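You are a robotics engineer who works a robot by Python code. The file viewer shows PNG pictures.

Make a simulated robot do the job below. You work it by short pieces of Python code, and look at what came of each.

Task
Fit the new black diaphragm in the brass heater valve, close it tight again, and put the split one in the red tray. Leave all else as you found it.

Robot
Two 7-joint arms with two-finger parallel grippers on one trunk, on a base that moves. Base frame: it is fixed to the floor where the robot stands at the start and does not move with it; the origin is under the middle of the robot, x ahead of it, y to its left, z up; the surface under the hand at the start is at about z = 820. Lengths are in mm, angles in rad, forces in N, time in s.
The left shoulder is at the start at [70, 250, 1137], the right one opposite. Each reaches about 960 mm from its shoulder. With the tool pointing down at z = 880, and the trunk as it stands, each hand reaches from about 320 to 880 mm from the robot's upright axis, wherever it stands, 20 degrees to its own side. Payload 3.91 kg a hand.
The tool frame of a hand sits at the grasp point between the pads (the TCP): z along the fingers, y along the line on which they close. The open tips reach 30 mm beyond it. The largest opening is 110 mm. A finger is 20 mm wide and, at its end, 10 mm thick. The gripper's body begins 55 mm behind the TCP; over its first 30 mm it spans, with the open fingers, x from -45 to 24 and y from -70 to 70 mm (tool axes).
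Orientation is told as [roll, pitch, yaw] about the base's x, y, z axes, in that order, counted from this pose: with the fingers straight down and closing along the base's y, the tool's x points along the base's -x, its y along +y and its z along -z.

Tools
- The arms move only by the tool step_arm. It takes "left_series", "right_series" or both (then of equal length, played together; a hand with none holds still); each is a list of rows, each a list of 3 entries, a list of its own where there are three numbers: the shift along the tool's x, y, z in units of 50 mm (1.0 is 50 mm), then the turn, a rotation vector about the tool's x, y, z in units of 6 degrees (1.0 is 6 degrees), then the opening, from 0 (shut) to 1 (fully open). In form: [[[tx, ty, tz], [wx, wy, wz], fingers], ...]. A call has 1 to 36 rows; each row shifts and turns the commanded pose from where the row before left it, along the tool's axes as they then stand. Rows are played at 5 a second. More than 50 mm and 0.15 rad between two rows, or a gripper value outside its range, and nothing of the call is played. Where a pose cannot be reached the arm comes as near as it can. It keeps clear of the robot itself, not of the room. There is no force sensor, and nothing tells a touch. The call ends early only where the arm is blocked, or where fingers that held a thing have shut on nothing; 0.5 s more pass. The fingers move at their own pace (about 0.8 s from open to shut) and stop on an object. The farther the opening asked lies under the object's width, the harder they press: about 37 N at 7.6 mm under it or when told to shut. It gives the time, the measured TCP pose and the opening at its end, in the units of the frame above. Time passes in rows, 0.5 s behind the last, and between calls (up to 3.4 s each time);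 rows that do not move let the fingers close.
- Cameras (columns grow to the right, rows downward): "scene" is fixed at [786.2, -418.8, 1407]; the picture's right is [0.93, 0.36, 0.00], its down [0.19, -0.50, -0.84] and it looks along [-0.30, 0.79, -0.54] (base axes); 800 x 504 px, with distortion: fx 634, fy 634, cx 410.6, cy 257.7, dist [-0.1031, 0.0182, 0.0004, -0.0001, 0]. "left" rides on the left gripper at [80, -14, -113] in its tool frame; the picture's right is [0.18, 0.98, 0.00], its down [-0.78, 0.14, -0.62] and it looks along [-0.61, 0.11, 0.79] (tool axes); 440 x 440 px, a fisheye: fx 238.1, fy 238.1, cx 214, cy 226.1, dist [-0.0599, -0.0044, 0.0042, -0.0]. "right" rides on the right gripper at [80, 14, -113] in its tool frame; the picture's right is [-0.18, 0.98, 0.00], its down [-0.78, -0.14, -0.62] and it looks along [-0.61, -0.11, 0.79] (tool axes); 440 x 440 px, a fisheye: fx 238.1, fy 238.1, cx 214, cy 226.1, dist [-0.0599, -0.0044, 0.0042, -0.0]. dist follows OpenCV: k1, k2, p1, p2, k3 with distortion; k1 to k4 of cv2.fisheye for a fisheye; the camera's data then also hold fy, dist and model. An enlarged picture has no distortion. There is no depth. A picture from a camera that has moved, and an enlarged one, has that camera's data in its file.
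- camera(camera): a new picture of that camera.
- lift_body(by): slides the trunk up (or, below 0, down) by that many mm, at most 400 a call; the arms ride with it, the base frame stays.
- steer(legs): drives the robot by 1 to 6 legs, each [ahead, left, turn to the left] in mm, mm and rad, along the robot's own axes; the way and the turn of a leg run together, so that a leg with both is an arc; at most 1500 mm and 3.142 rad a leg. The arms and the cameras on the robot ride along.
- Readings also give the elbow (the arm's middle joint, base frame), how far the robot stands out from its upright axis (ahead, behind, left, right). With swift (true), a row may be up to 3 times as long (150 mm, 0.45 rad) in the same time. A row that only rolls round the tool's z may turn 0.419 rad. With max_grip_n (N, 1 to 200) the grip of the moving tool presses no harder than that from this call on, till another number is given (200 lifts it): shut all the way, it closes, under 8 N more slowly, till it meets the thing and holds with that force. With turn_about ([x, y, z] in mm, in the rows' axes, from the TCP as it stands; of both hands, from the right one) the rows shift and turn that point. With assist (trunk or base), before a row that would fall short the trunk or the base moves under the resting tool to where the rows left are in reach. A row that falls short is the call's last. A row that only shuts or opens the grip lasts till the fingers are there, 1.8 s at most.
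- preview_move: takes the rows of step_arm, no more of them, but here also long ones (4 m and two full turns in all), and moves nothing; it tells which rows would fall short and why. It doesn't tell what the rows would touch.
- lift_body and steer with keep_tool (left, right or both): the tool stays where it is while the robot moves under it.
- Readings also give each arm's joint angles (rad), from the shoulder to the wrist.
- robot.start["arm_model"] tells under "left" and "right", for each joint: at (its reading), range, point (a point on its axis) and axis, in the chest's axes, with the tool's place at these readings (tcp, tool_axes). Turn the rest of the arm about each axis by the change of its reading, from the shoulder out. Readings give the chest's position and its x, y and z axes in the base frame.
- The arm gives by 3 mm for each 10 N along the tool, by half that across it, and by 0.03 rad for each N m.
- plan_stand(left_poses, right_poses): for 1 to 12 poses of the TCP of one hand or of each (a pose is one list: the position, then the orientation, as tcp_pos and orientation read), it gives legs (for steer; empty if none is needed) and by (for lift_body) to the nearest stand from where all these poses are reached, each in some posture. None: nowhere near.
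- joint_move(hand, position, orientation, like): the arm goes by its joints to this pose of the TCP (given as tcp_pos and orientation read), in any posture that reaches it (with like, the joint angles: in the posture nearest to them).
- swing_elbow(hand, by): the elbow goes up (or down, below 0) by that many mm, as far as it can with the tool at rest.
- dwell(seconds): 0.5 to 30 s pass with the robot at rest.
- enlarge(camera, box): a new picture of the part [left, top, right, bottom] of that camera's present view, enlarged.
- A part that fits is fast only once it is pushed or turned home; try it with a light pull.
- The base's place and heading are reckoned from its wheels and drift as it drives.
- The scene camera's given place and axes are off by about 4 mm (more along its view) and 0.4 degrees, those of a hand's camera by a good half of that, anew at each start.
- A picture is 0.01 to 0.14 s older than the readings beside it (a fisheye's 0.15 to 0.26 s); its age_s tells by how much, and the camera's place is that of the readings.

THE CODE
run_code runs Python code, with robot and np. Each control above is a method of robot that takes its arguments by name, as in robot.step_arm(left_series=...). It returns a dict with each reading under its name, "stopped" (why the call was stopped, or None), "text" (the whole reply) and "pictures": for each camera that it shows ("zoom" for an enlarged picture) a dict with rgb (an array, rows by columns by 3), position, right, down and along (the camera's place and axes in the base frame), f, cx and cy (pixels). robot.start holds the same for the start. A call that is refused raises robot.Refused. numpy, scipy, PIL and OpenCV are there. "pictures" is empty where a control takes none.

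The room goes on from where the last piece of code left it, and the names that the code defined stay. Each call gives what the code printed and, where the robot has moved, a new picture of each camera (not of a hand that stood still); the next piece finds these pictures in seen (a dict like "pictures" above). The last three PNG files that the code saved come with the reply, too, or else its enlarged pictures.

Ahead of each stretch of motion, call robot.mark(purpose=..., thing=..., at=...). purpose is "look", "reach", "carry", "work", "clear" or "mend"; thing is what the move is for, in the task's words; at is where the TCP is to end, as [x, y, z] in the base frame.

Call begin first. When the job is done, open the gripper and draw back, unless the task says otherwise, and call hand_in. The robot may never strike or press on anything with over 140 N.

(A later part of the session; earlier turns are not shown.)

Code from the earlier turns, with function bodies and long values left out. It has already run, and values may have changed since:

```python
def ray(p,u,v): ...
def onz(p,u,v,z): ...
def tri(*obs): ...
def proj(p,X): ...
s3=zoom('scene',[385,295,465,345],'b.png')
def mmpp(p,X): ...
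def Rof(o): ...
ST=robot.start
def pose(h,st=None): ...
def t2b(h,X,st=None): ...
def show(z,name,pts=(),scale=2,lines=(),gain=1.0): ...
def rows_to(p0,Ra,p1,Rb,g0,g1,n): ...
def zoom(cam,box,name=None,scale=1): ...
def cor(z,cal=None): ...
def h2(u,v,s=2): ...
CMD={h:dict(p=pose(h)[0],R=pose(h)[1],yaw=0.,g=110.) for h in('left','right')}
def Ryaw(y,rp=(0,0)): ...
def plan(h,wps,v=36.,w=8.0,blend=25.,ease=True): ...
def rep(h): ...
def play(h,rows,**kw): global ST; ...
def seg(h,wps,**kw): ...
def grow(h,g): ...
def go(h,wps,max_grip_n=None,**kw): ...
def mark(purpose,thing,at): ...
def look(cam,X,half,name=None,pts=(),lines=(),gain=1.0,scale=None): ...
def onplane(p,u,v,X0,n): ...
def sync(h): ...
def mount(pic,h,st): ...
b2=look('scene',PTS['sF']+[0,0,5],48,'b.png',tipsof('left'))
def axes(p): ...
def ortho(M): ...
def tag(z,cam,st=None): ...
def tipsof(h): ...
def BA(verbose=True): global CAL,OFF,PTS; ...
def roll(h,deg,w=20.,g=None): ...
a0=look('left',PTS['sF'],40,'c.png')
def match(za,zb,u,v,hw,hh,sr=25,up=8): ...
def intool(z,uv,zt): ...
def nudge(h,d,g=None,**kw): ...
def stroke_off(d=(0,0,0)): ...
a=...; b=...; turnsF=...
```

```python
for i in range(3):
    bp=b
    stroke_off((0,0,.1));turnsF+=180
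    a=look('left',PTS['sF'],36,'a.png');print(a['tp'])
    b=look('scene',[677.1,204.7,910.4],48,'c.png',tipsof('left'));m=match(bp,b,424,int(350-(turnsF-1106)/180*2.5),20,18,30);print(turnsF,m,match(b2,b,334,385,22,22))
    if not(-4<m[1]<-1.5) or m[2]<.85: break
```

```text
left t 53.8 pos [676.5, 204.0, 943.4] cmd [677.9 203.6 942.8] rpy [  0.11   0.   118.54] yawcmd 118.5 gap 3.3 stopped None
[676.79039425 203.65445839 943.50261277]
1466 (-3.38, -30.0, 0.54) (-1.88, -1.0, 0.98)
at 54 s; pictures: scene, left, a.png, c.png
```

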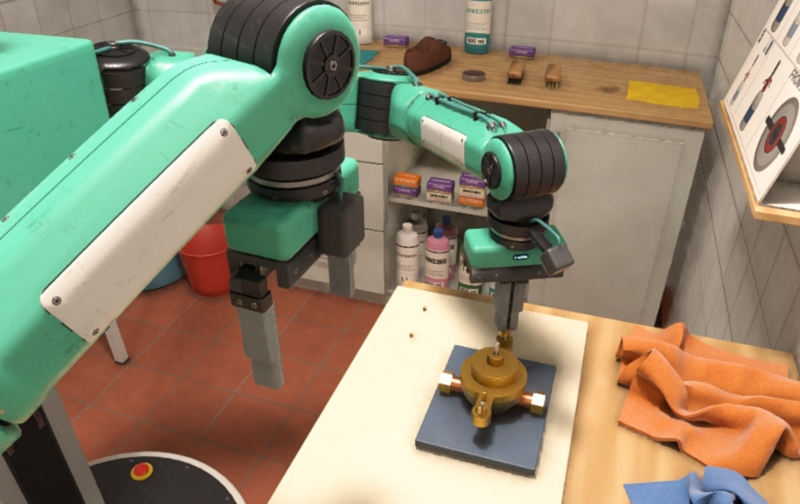

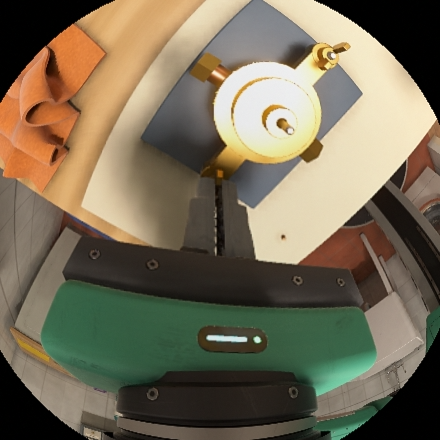

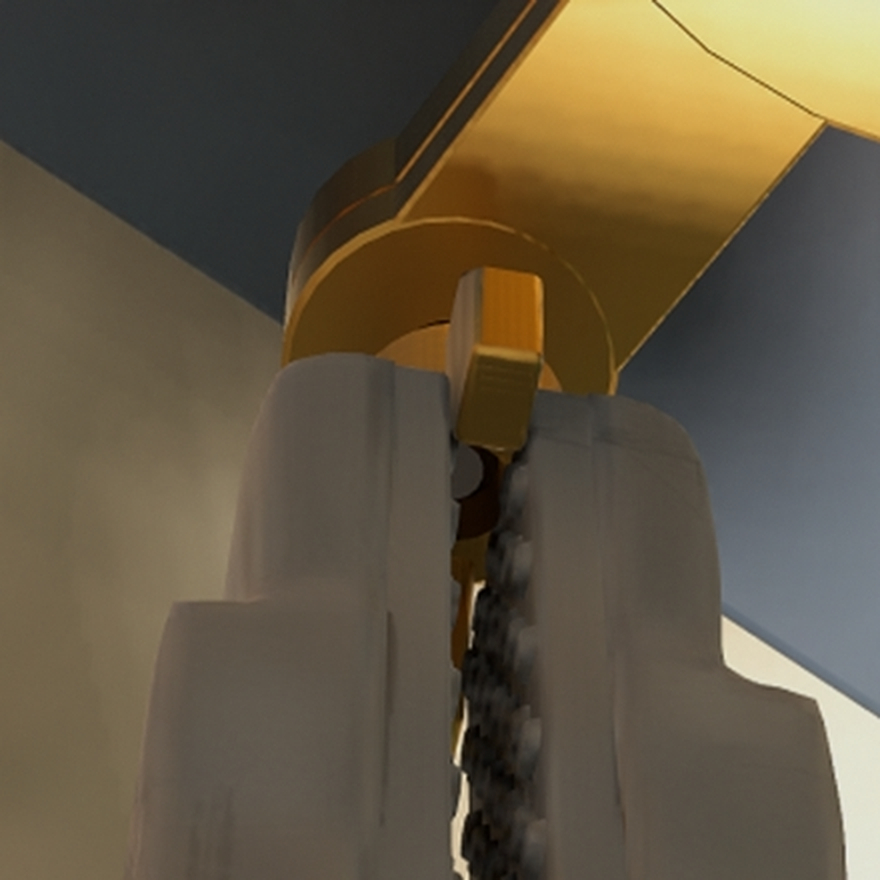

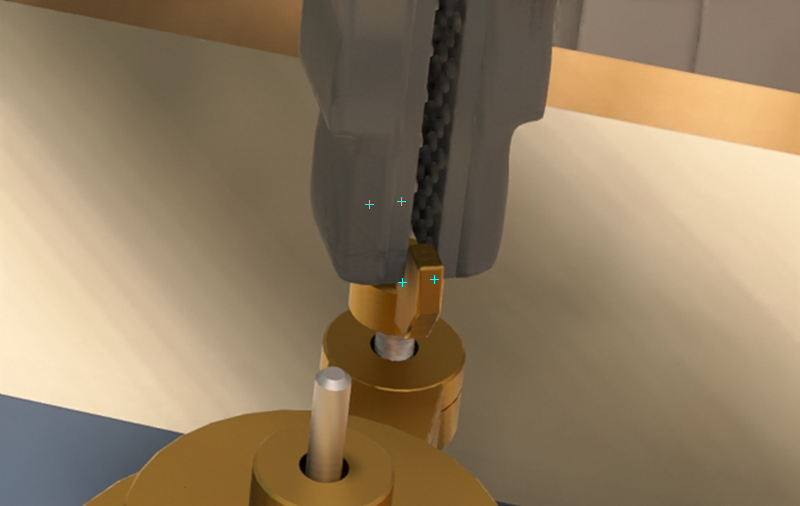

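```python
print(intool(a0,h2(505,328),22.3),intool(a,h2(507,348),22.9))
print('peg base',onplane(cor(s3),263,416,PTS['pN'],np.array([0,1,0.])),onplane(cor(s3),396,154,PTS['pF'],np.array([0,1,0.])))
mark('carry','far wing nut to its peg',[535.9,300.1,877])
p=CMD['left']['p']
rows=seg('left',[(p+[0,0,14],None,None)],v=14)+seg('left',[(p+[0,0,45],112,None),([536,300,965],5,None),([536,300,912],2.5,None)])
play('left',rows)
a=look('left',PTS['pF'],36,'a.png',[PTS['pF']]);print(a['tp'])
b=look('scene',PTS['pF']+[0,0,20],48,'b.png',tipsof('left')+[PTS['pF']])
c=look('scene',[677.1,204.7,910.4],48,'c.png')
```

```text
[14.58 -0.33 22.3 ] [15.15 -0.05 22.9 ]
peg base [538.78098794 235.3486703  832.24118226] [535.9605752  300.11208071 832.41246848]
left t 58.5 pos [531.9, 298.9, 911.9] cmd [536. 300. 912.] rpy [0.   0.06 2.52] yawcmd 2.5 gap 3.3 stopped None
[531.665376   298.64476766 911.93623053]
at 58 s; pictures: scene, left, a.png, b.png, c.png
```

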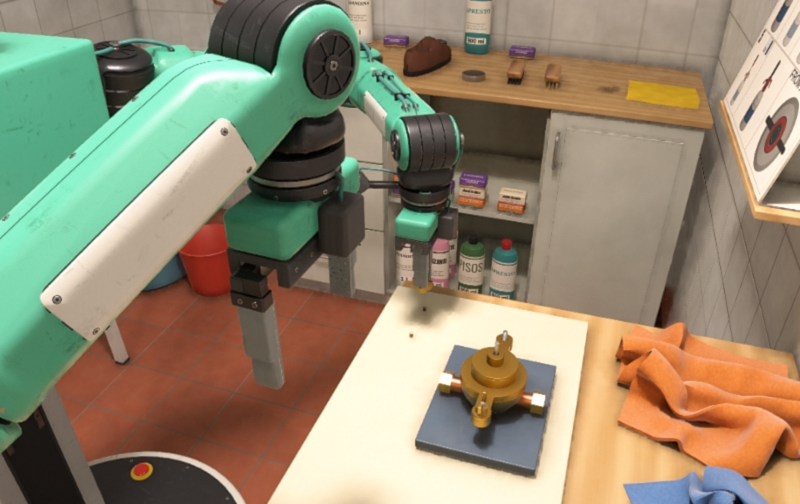

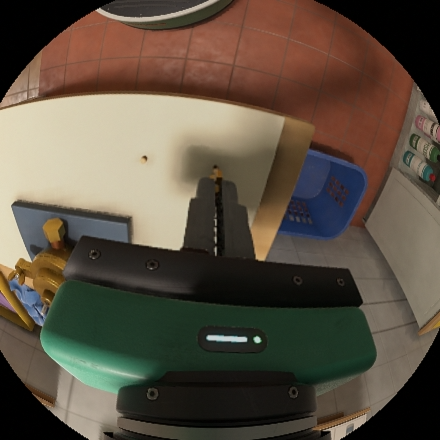

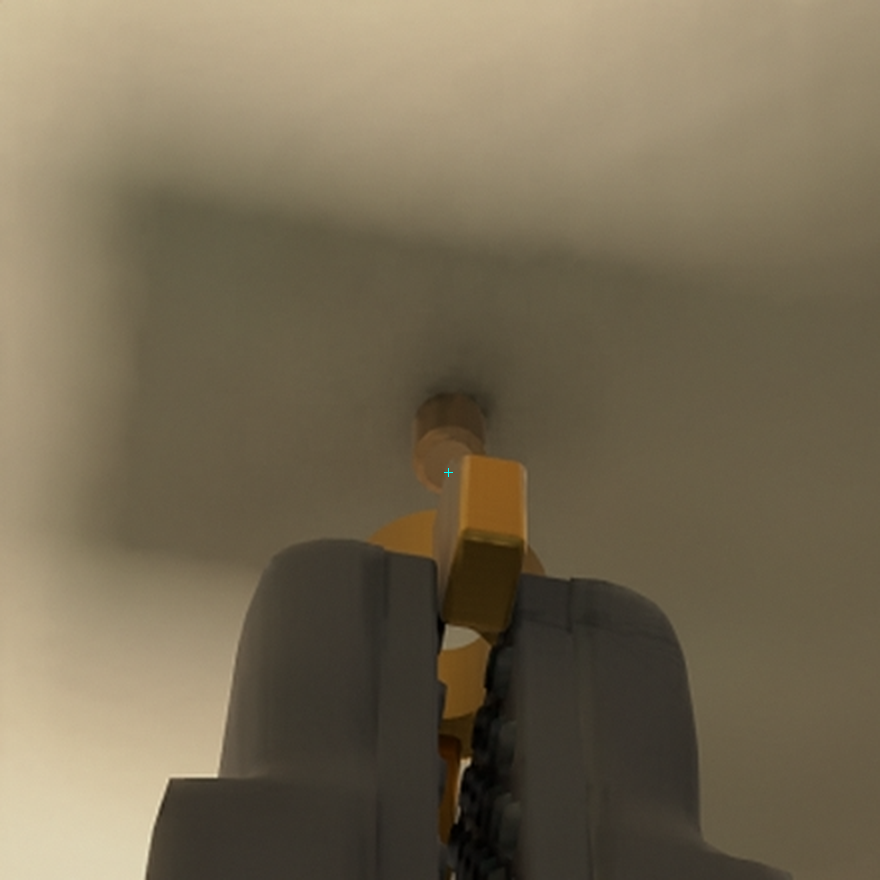

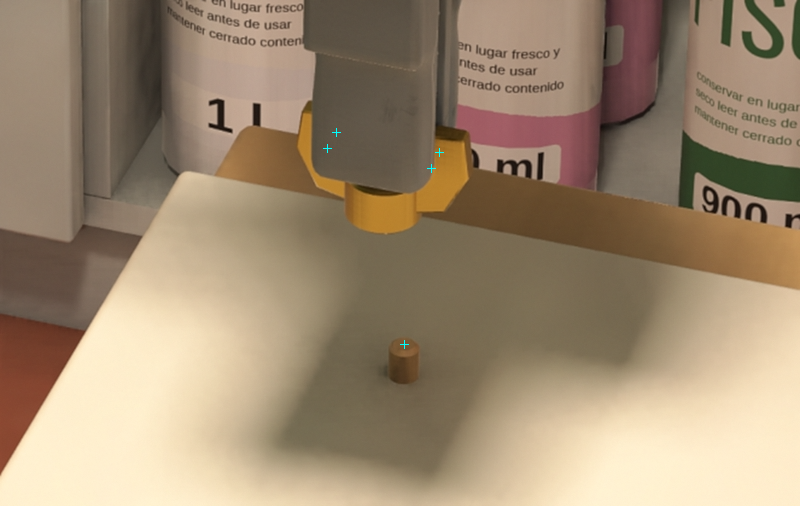

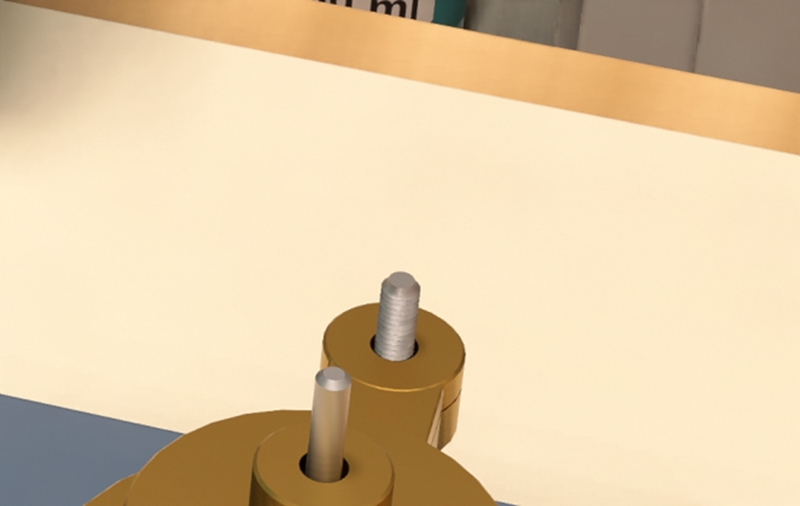

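```python
pt=intool(a,h2(447,463),72.7);print(pt,a['tR']@(pt-[-.65,.3,72.7]))
Y=np.array([0,1.,0]);B=cor(b)
print(onplane(B,381,213,a['tp'],Y),onplane(B,404,345,PTS['pF'],Y))
play('left',nudge('left',[3.2,1.1,-26],v=20))
a=look('left',PTS['pF'],36,'a.png',[PTS['pF']]);print(a['tp'])
b=look('scene',PTS['pF']+[0,0,20],48,'b.png',tipsof('left')+[PTS['pF']])
c=look('left',PTS['pN'],36,'c.png',[PTS['pN']])
```

```text
[-3.6   1.04 72.7 ] [ 2.91358024  0.87243862 -0.00102702]
[531.36468417 298.64476766 868.230517  ] [535.7271243  300.11208071 838.95957355]
left t 59.3 pos [536.4, 301.3, 886.6] cmd [539.2 301.1 886. ] rpy [-0.06  0.    2.75] yawcmd 2.5 gap 3.3 stopped None
[536.22626376 301.29672994 885.16018919]
at 59 s; pictures: scene, left, a.png, b.png, c.png
```

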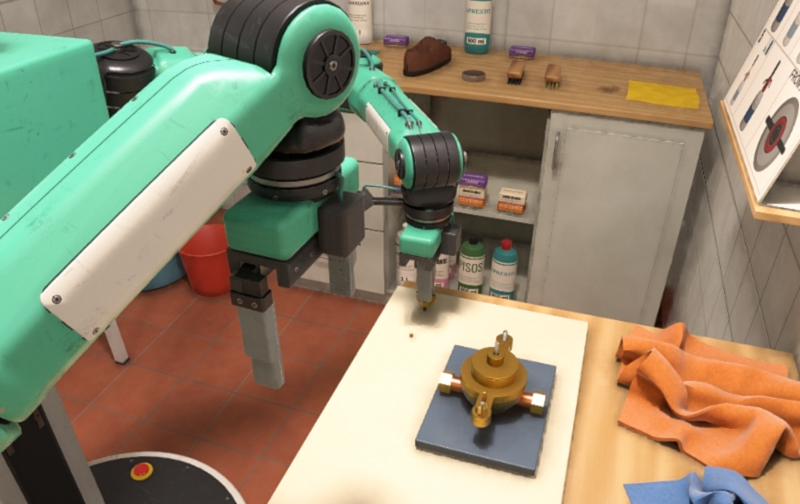

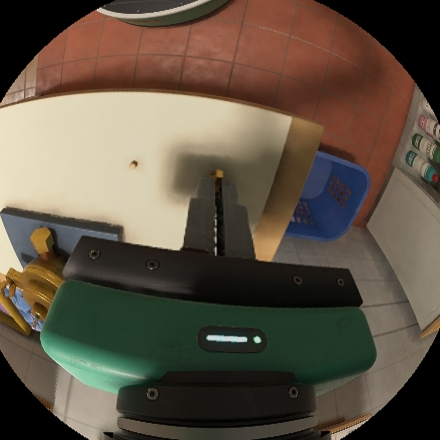

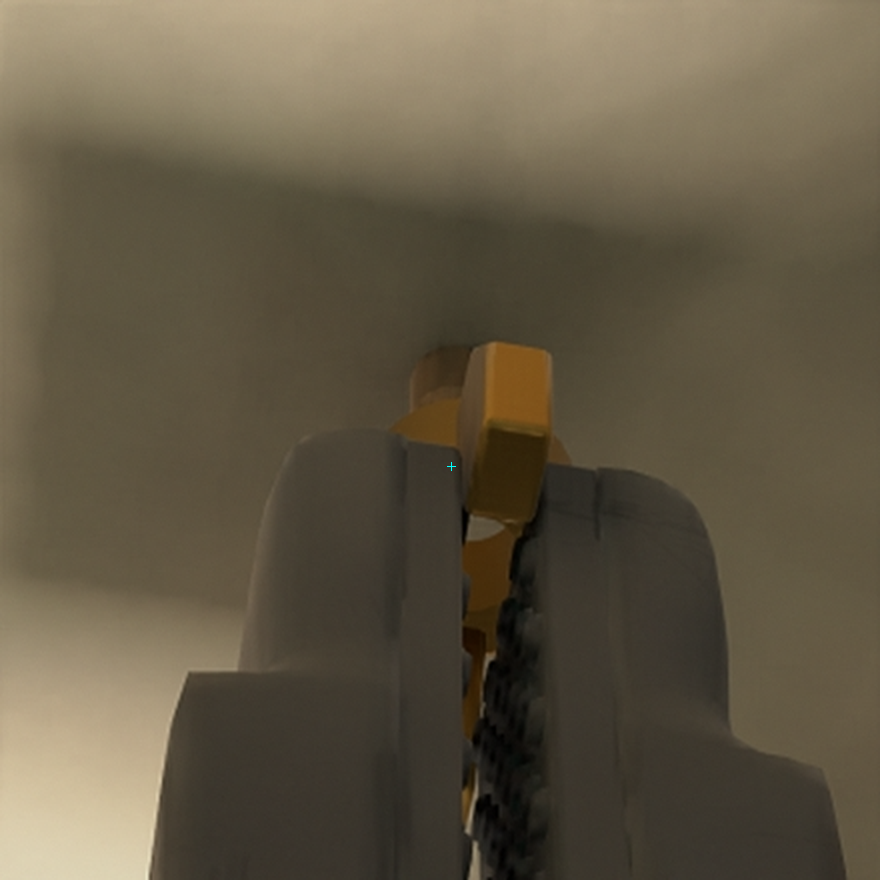

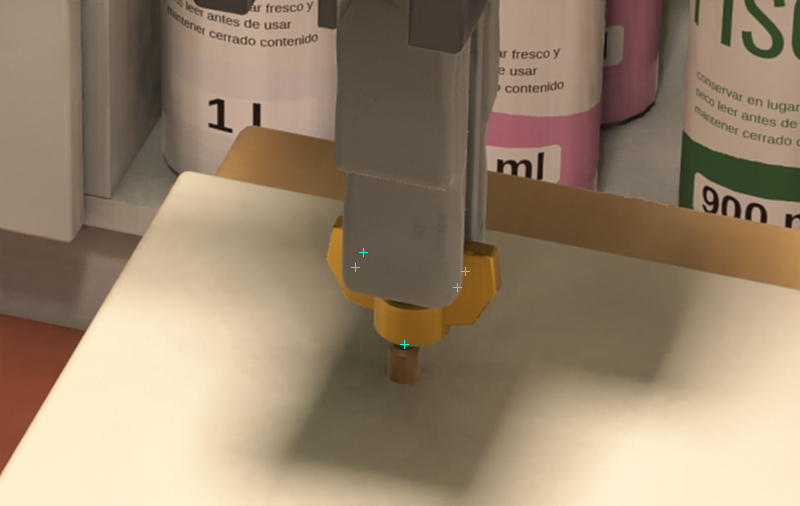

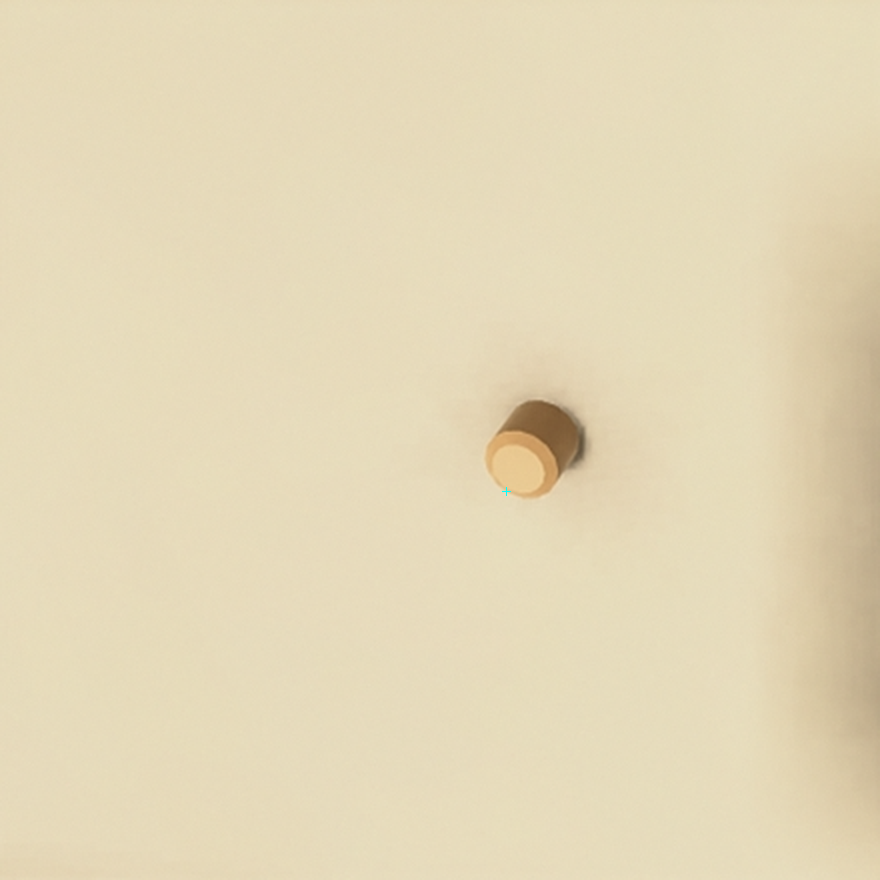

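```python
pt=intool(a,h2(450,383),53.4);d1=a['tR']@(pt-[-.65,.3,53.4])
pt=intool(c,h2(518,469),46.5);d2=a['tR']@(pt-[-.65,.3,46.5])+PTS['pF']-PTS['pN'];print(d1,d2)
dd=np.array([-1.0,(d1[1]+d2[1])/2,0]);print(dd)
play('left',nudge('left',dd+[0,0,-1.5])+nudge('left',[0,0,-7.7],v=8))
a=look('left',PTS['pF'],36,'a.png',[PTS['pF']]);print(a['tp'])
b=look('scene',PTS['pF']+[0,0,20],48,'b.png',tipsof('left')+[PTS['pF']-[0,0,6.8]])
```

```text
[-3.15274113 -2.11289443 -0.00070423] [-2.83306128 -0.74901404  0.10678505]
[-1.         -1.43095424  0.        ]
left t 60.5 pos [535.9, 300.4, 876.0] cmd [538.2 299.7 876.8] rpy [0.   0.23 2.64] yawcmd 2.5 gap 3.3 stopped None
[536.61152544 300.35992693 875.77317138]
at 61 s; pictures: scene, left, a.png, b.png
```

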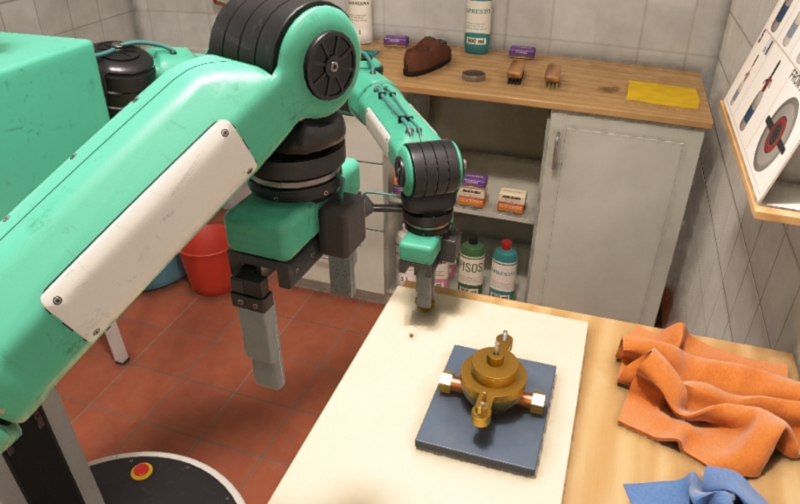

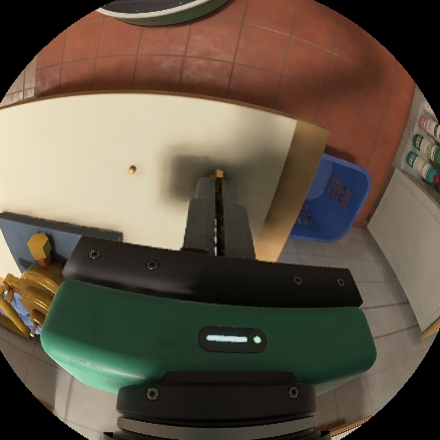

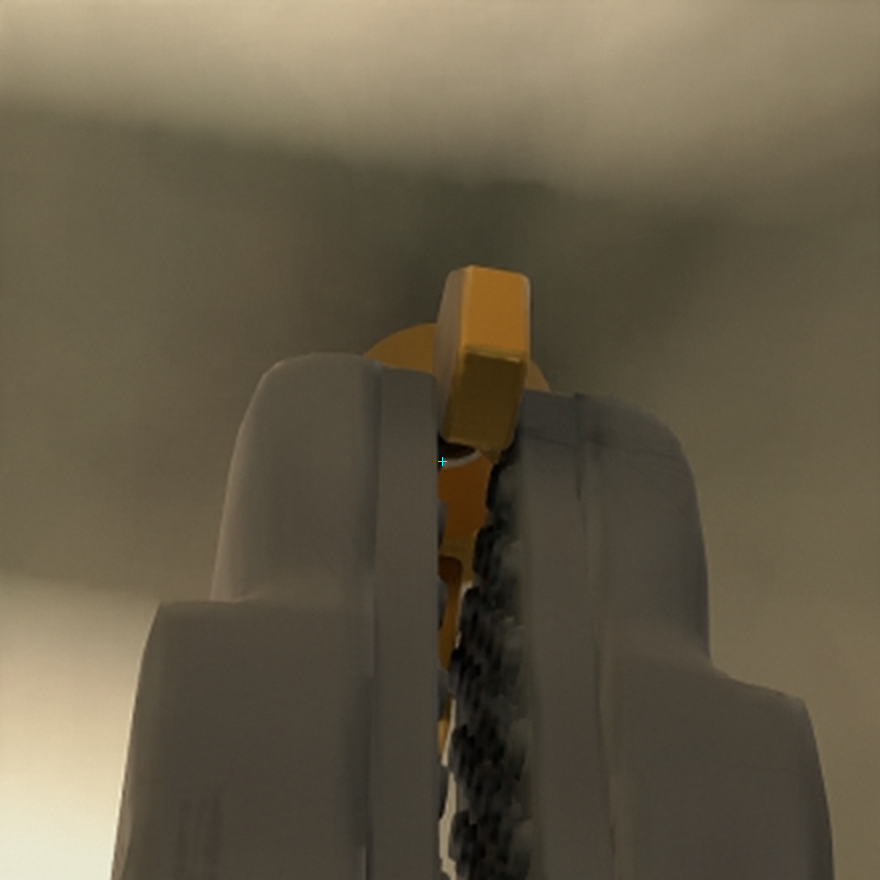

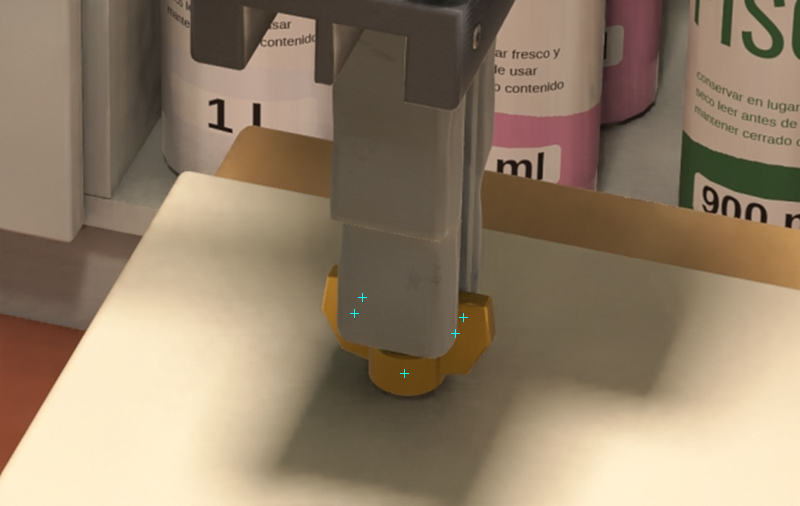

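```python
PEGF_CMD=CMD['left']['p'].copy()
mark('clear','far wing nut on its peg',[536,300,920])
play('left',grow('left',22))
mark('reach','near wing nut of the valve',[683.2,72.2,936.3])
p=CMD['left']['p']
go('left',[(p+[0,0,30],None,None),(p+[10,-15,115],-15,None),([683.5,72,991],-87.5,None),([683.5,72,950],-87.5,None)])
a=look('left',PTS['sN'],36,'a.png',[PTS['sN']]);print(a['tp'])
b=look('scene',[683,72,911],48,'b.png',tipsof('left')+[PTS['sN']]);bN0=b
c=look('scene',PTS['pF']+[0,0,20],48,'c.png')
```

```text
left t 61.3 pos [538.5, 298.7, 875.7] cmd [538.2 299.7 876.8] rpy [-0.11  0.23  2.64] yawcmd 2.5 gap 22.1 stopped None
left t 64.9 pos [681.6, 72.5, 949.3] cmd [683.5  72.  950. ] rpy [ -0.23  -0.17 -87.55] yawcmd -87.5 gap 22.1 stopped None
[681.34157465  72.09219366 948.97488591]
at 65 s; pictures: scene, left, a.png, b.png, c.png
```

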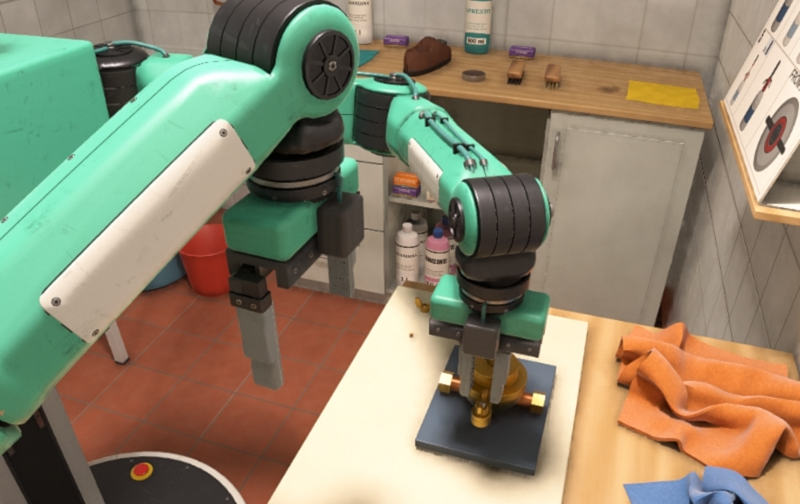

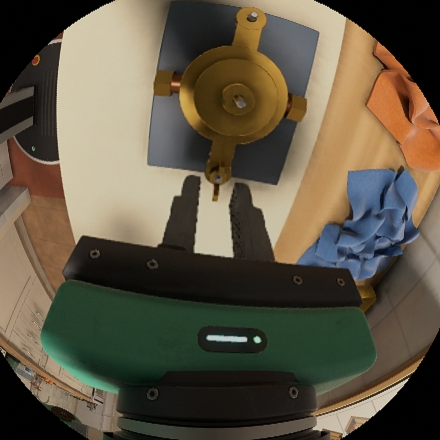

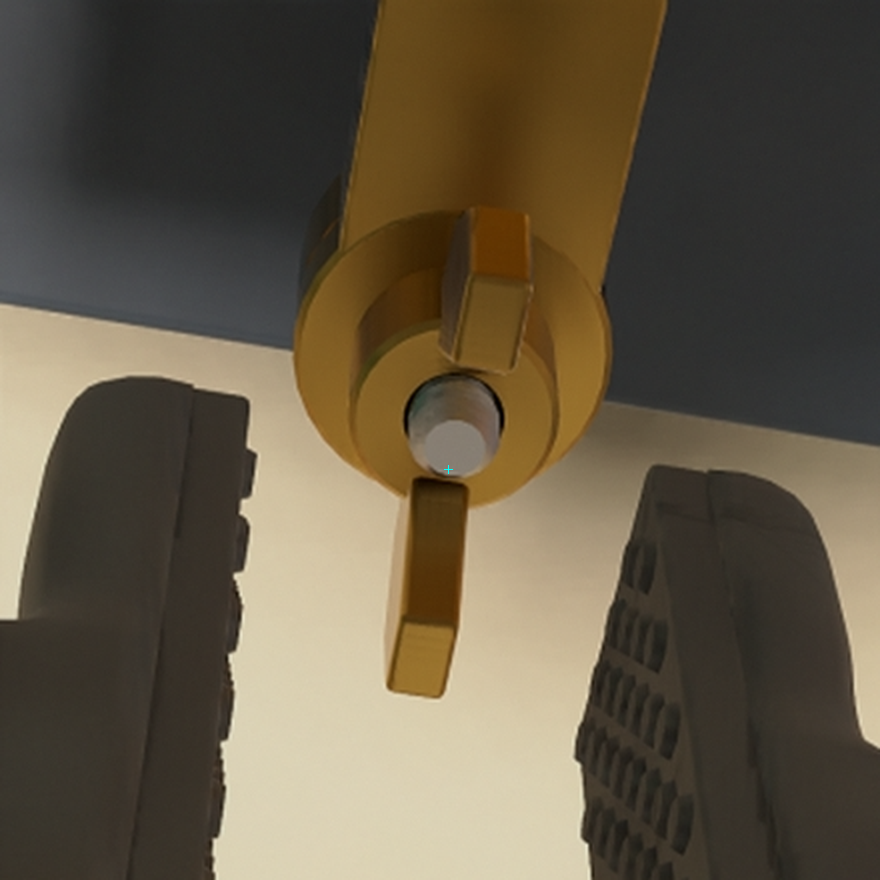

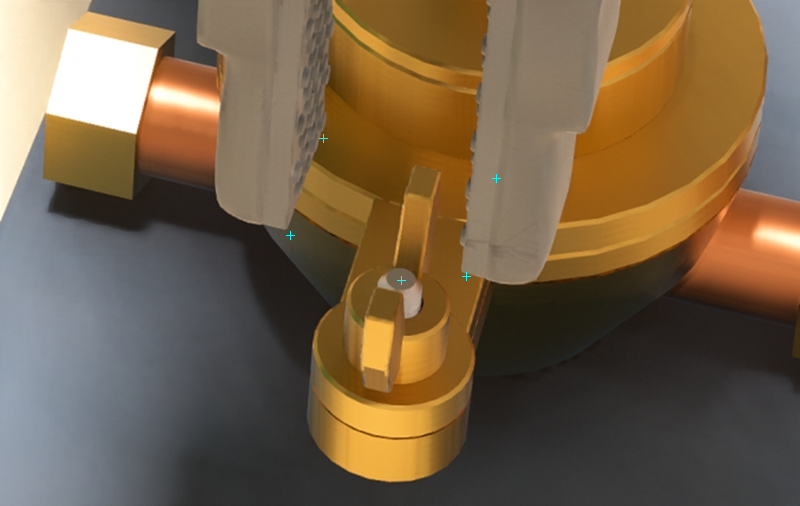

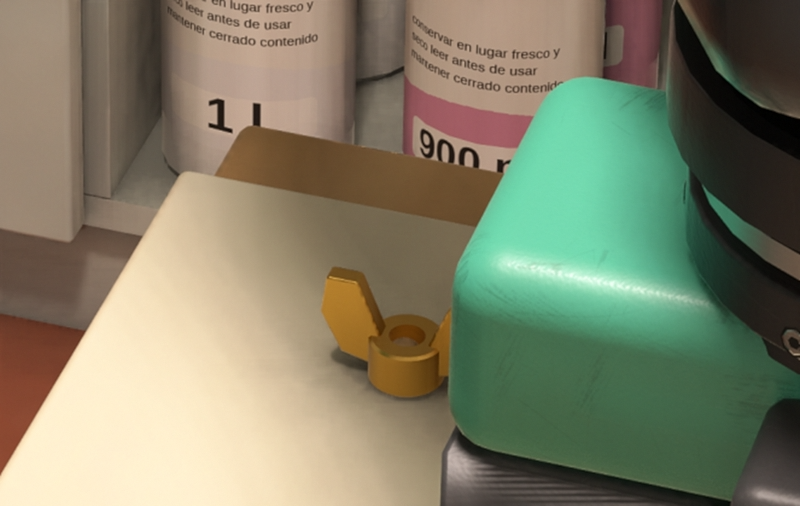

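```python
def rel(a,uva,b,uvb,tipobs):
    """target relative to the TCP (base axes), scene camera tied to the fingertips"""
    B=cor(b);sh=[]
    for Xt,uv in tipobs:
        if len(Xt)==2: Xt=[Xt[0]*9.6,Xt[1]*(a['gap']/2+.85),30]
        X=a['tp']+a['tR']@Xt;o,d=ray(B,*uv);v=X-o;sh.append(v-d*(v@d))
    B['position']=B['position']+np.mean(sh,axis=0)
    X,e=tri((cor(a),*uva),(B,*uvb));return (X-a['tp']).round(2),e
v,e=rel(a,h2(455,448),b,(400,279),[((-1,-1),(287,230)),((-1,1),(463,270))]);print(v,e)
c=look('left',PTS['pin'],36,'a.png',[PTS['pin'],PTS['boss']]);d=look('left',PTS['sF'],36,'c.png',[PTS['sF']]);aS5=(a,b,c,d)
play('left',nudge('left',v+[0,0,30.6],14,v=14))
a=look('left',PTS['sN'],36,'a2.png',[PTS['sN']]);print(a['tp'])
b=look('scene',[683,72,911],48,'b.png',tipsof('left')+[PTS['sN']])
```

```text
[  1.96   0.91 -44.87] [0.0, 0.0]
left t 66.3 pos [684.4, 73.8, 935.5] cmd [685.5  72.9 935.7] rpy [  0.11  -0.06 -87.55] yawcmd -87.5 gap 13.1 stopped None
[684.08864525  74.4438936  935.31497858]
at 66 s; pictures: scene, left, c.png, a2.png, b.png
```

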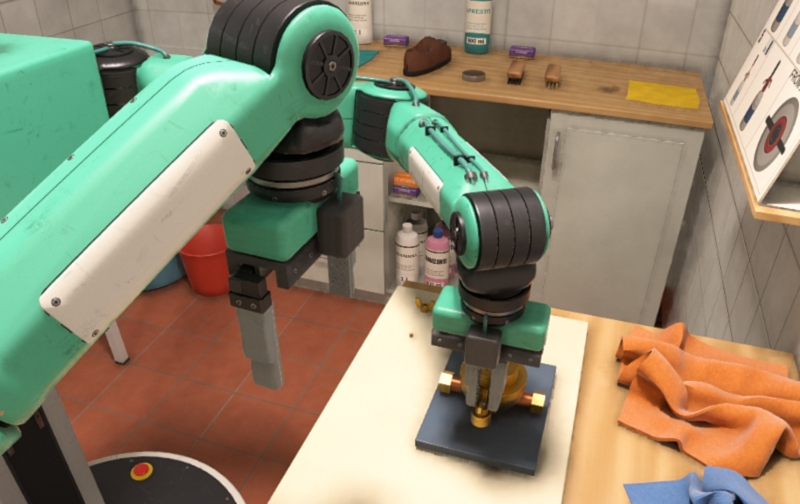

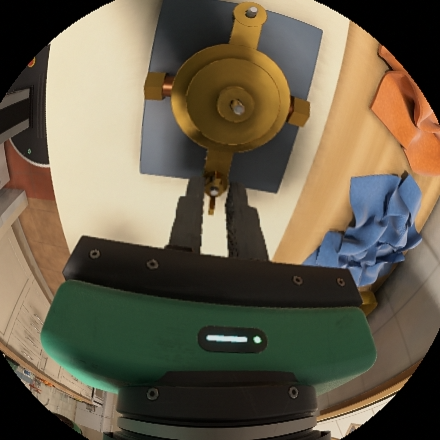

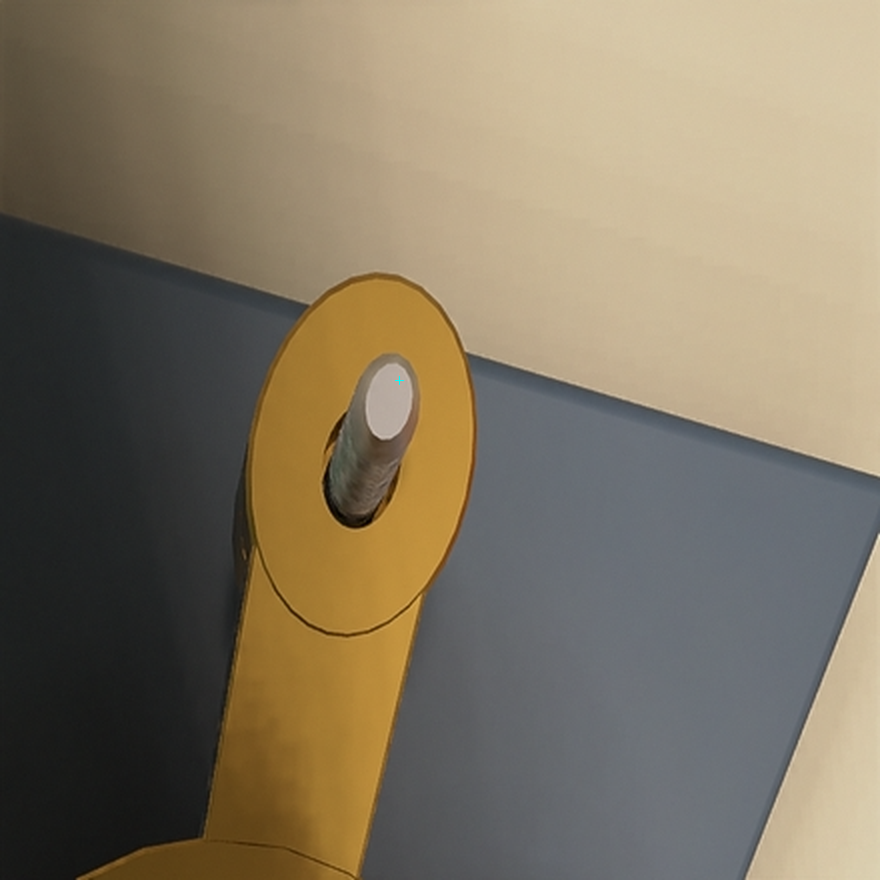

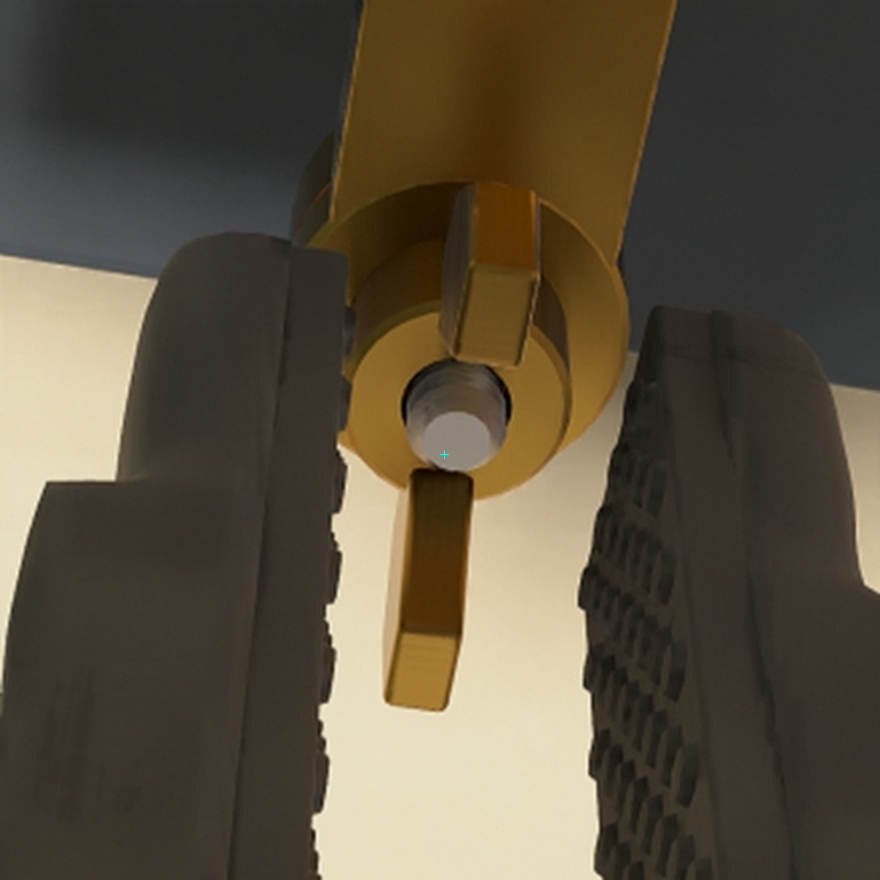

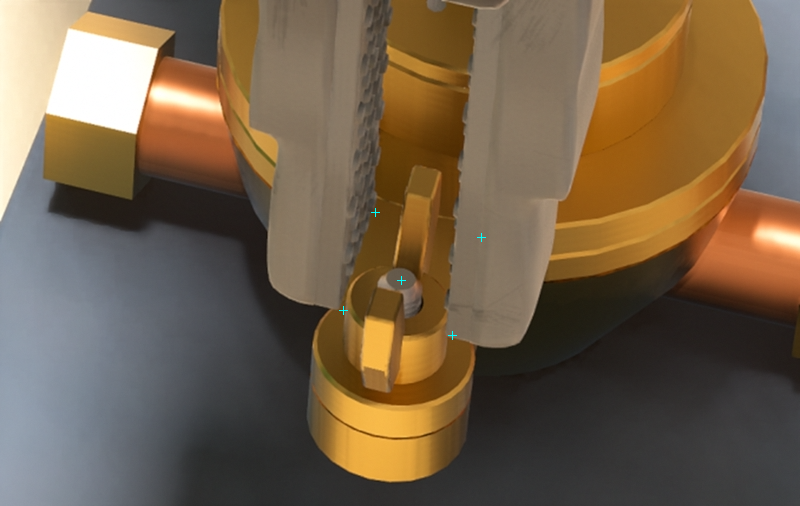

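```python
v,e=rel(a,h2(457,441),b,(400,279),[((-1,-1),(340,309)),((-1,1),(447,333))]);print(v,e,ST['left_joint angles'])
bN0=b
first=min(206,np.degrees(2.9-ST['left_joint angles'][6]));print(first)
print(robot.preview_move(left_series=[[[0,0,0],[0,0,-first/6/12],0]]*12)['text'])
mark('work','near wing nut of the valve',[683.2,72.6,936.2])
play('left',nudge('left',v+[0,0,30.7])+grow('left',0)+roll('left',first,w=17));turnsN=first
a=look('left',PTS['sN'],36,'a.png');print(a['tp'],ST['left_joint angles'])
b=look('scene',[683,72,911],48,'b.png',tipsof('left'));print(match(bN0,b,100,130,40,40))
```

```text
[ -0.59  -1.54 -30.31] [0.2, 0.2] [1.473, 0.344, -1.424, 1.321, 1.447, -1.651, -0.562]
198.357988674291
every row is in reach
left t 69.9 pos [683.8, 70.3, 936.3] cmd [684.9  71.4 936.1] rpy [  0.11  -0.11 110.75] yawcmd 110.9 gap 3.2 stopped None
[684.26716127  70.73590285 936.68566057] [1.372, 0.314, -1.258, 1.312, 1.316, -1.759, 2.88]
(-0.12, 0.0, 1.0)
at 70 s; pictures: scene, left, a.png, b.png
```

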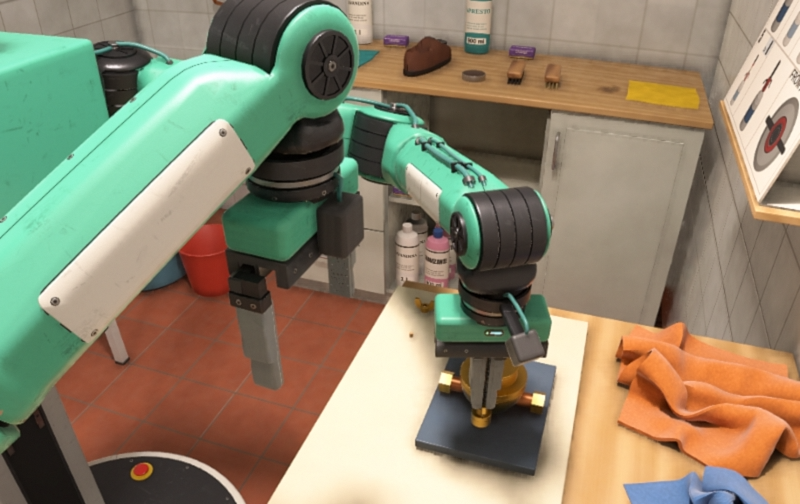

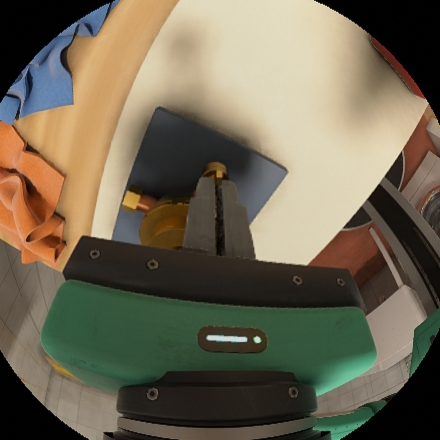

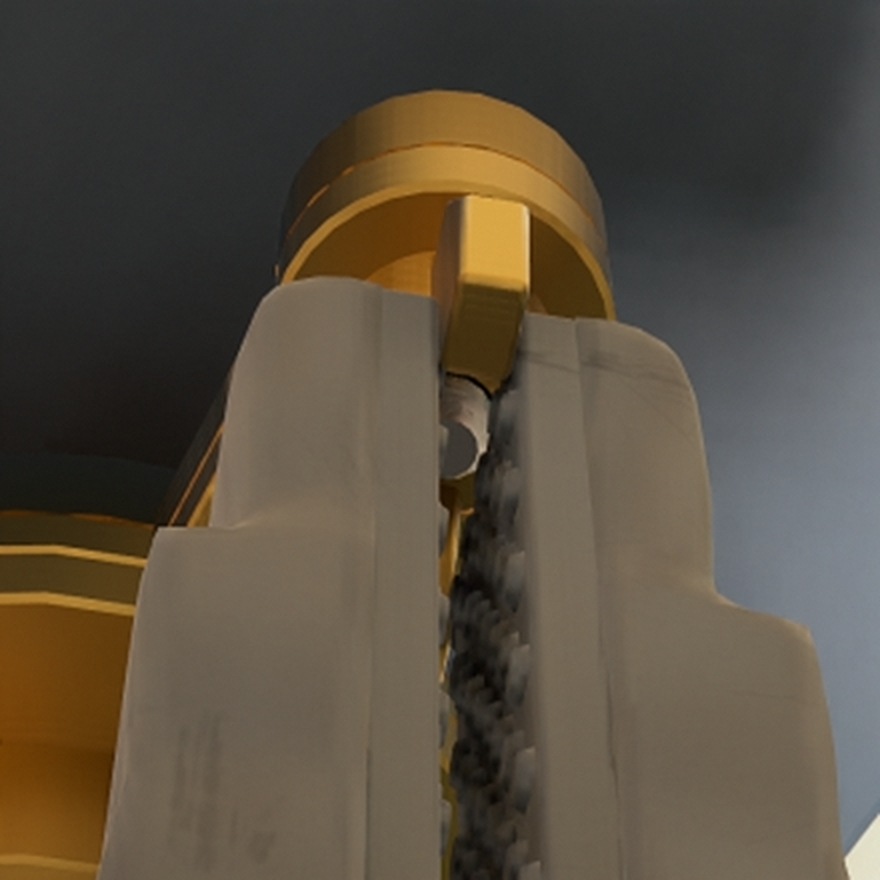

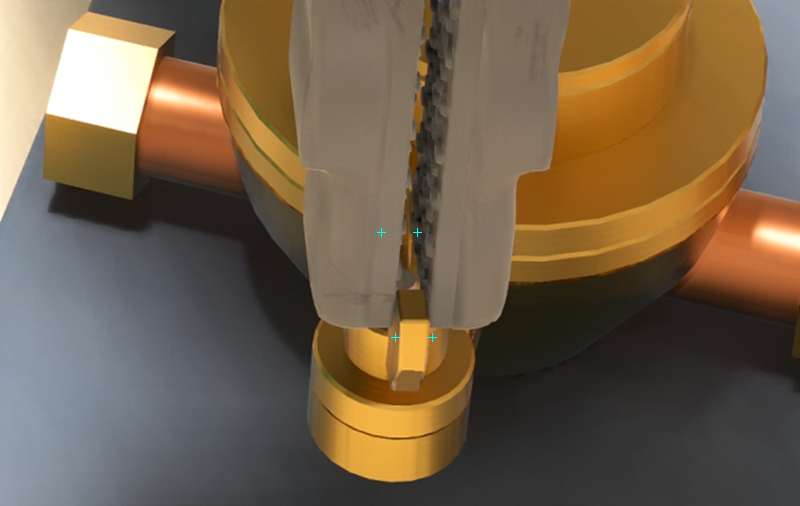

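```python
def stroke_up(d=(0,0,.5)):
    play('left',grow('left',41)+roll('left',-180,w=23.5)+nudge('left',d,24)+grow('left',0)+roll('left',180,w=23.5))
for i in range(6):
    bp=b
    stroke_up();turnsN+=180
    a=look('left',PTS['sN'],36,'a.png');print(a['tp'])
    b=look('scene',[683,72,911],48,'c.png',tipsof('left'));m=match(bp,b,407,int(378-i*2.6),17,14,12);print(turnsN,m,match(bN0,b,100,130,40,40))
    if not(-4.5<m[1]<-1.2) or m[2]<.8 or np.linalg.norm(a['tp'][:2]-[683.3,72.3])>2.8: break
```

```text
left t 76.0 pos [682.1, 74.2, 936.8] cmd [684.9  71.4 936.6] rpy [  0.06  -0.23 111.04] yawcmd 110.9 gap 3.2 stopped None
[682.79816013  74.24033369 936.63284113]
378.357988674291 (0.88, -2.62, 0.97) (0.0, 0.12, 1.0)
left t 82.1 pos [683.6, 72.7, 938.0] cmd [684.9  71.4 937.1] rpy [ -0.11  -0.06 110.87] yawcmd 110.9 gap 2.9 stopped None
[683.74707975  73.09744694 937.94441276]
558.3579886742909 (0.25, -2.5, 0.99) (0.12, 0.38, 1.0)
left t 88.2 pos [683.4, 73.2, 938.1] cmd [684.9  71.4 937.6] rpy [  0.06  -0.11 111.1 ] yawcmd 110.9 gap 2.8 stopped None
[683.4721364   73.14649322 937.76603724]
738.3579886742909 (0.25, -2.38, 0.99) (0.12, 0.38, 1.0)
left t 94.5 pos [683.5, 73.2, 939.5] cmd [684.9  71.4 938.1] rpy [  0.06  -0.17 111.27] yawcmd 110.9 gap 3.0 stopped None
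[682.91866436  73.46179131 939.18357847]
918.3579886742909 (0.25, -2.38, 0.99) (0.0, 0.5, 1.0)
left t 100.6 pos [683.3, 73.7, 939.5] cmd [684.9  71.4 938.6] rpy [  0.    -0.29 111.04] yawcmd 110.9 gap 3.0 stopped None
[683.08732384  73.93740533 939.43511466]
1098.357988674291 (0.5, -2.5, 0.99) (0.0, 0.5, 1.0)
left t 106.8 pos [683.6, 73.1, 939.4] cmd [684.9  71.4 939.1] rpy [  0.06  -0.29 111.04] yawcmd 110.9 gap 2.8 stopped None
[683.34458206  72.83226832 939.67913659]
1278.357988674291 (-0.12, -3.12, 0.98) (-0.12, 0.62, 1.0)
at 107 s; pictures: scene, a.png, c.png
```

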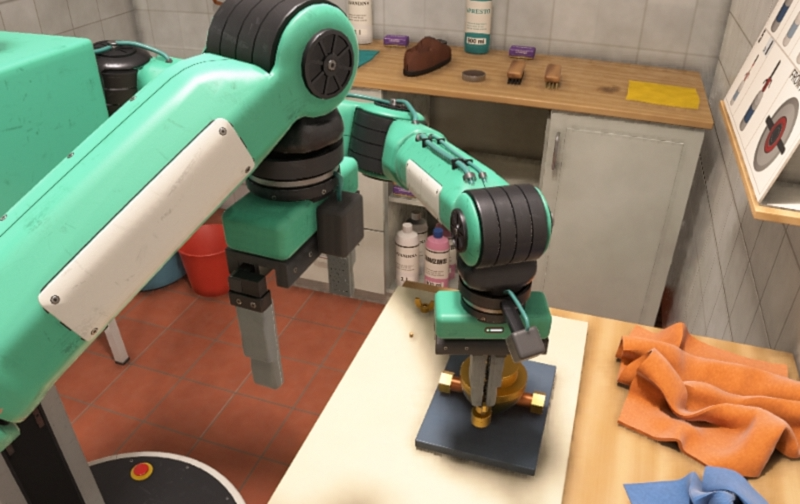

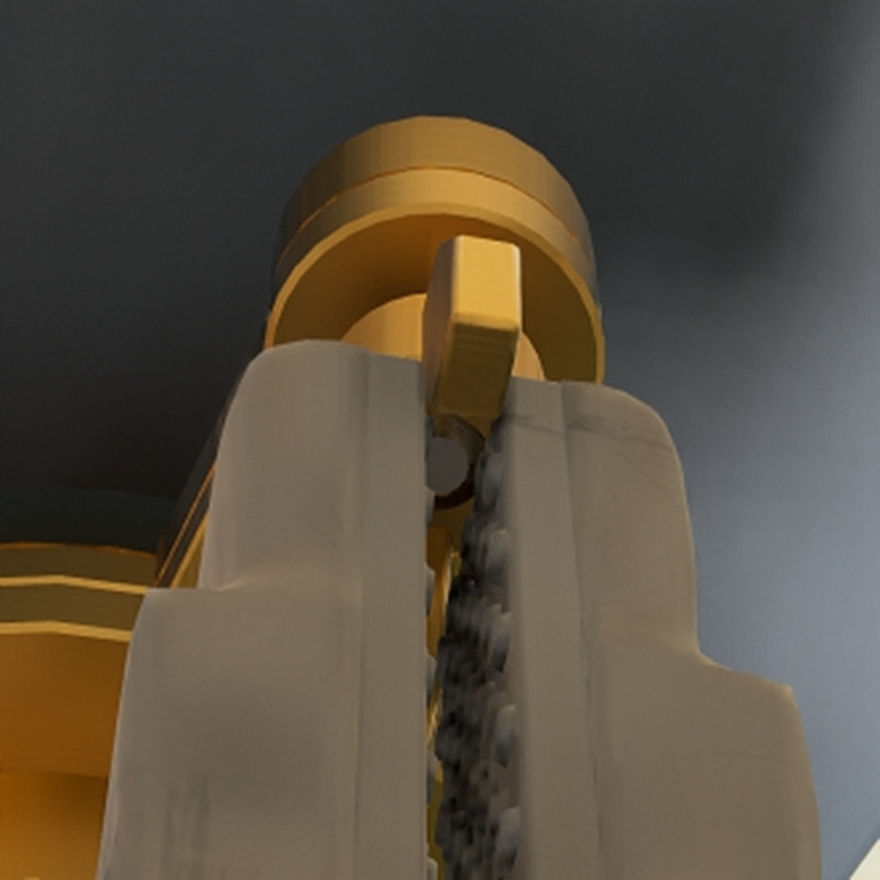

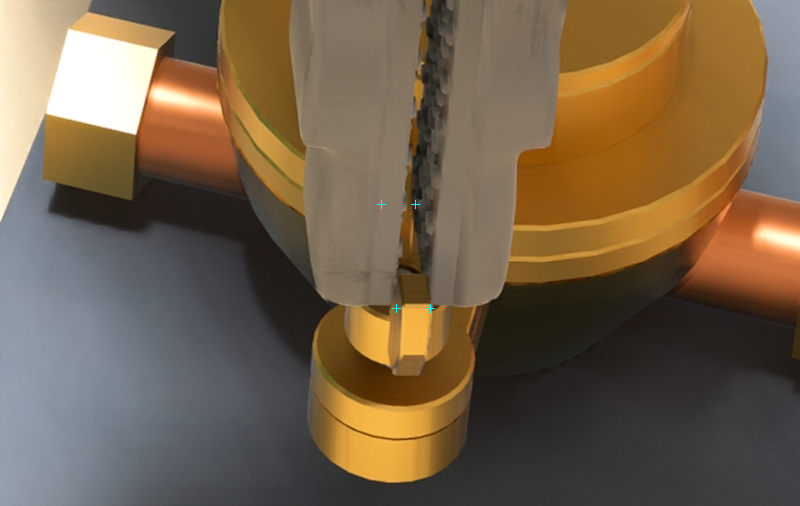

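```python
bp=b
play('left',grow('left',41)+roll('left',-180,w=23.5)+nudge('left',[0,-.4,.4],24)+grow('left',0)+roll('left',180,w=23.5)+nudge('left',[0,0,3.5]));turnsN+=180
a=look('left',PTS['sN'],36,'a.png');print(a['tp'])
b=look('scene',[683,72,911],48,'c.png',tipsof('left'));print(turnsN,match(bp,b,408,362,17,14,25),match(bN0,b,100,130,40,40))
```

```text
left t 113.0 pos [683.0, 73.1, 941.8] cmd [684.9  71.  943. ] rpy [  0.34  -0.52 110.98] yawcmd 110.9 gap 2.8 stopped None
[682.8638463   73.35172316 941.44159497]
1458.357988674291 (3.88, -10.0, 0.94) (-0.25, 0.75, 1.0)
at 113 s; pictures: scene, a.png, c.png
```

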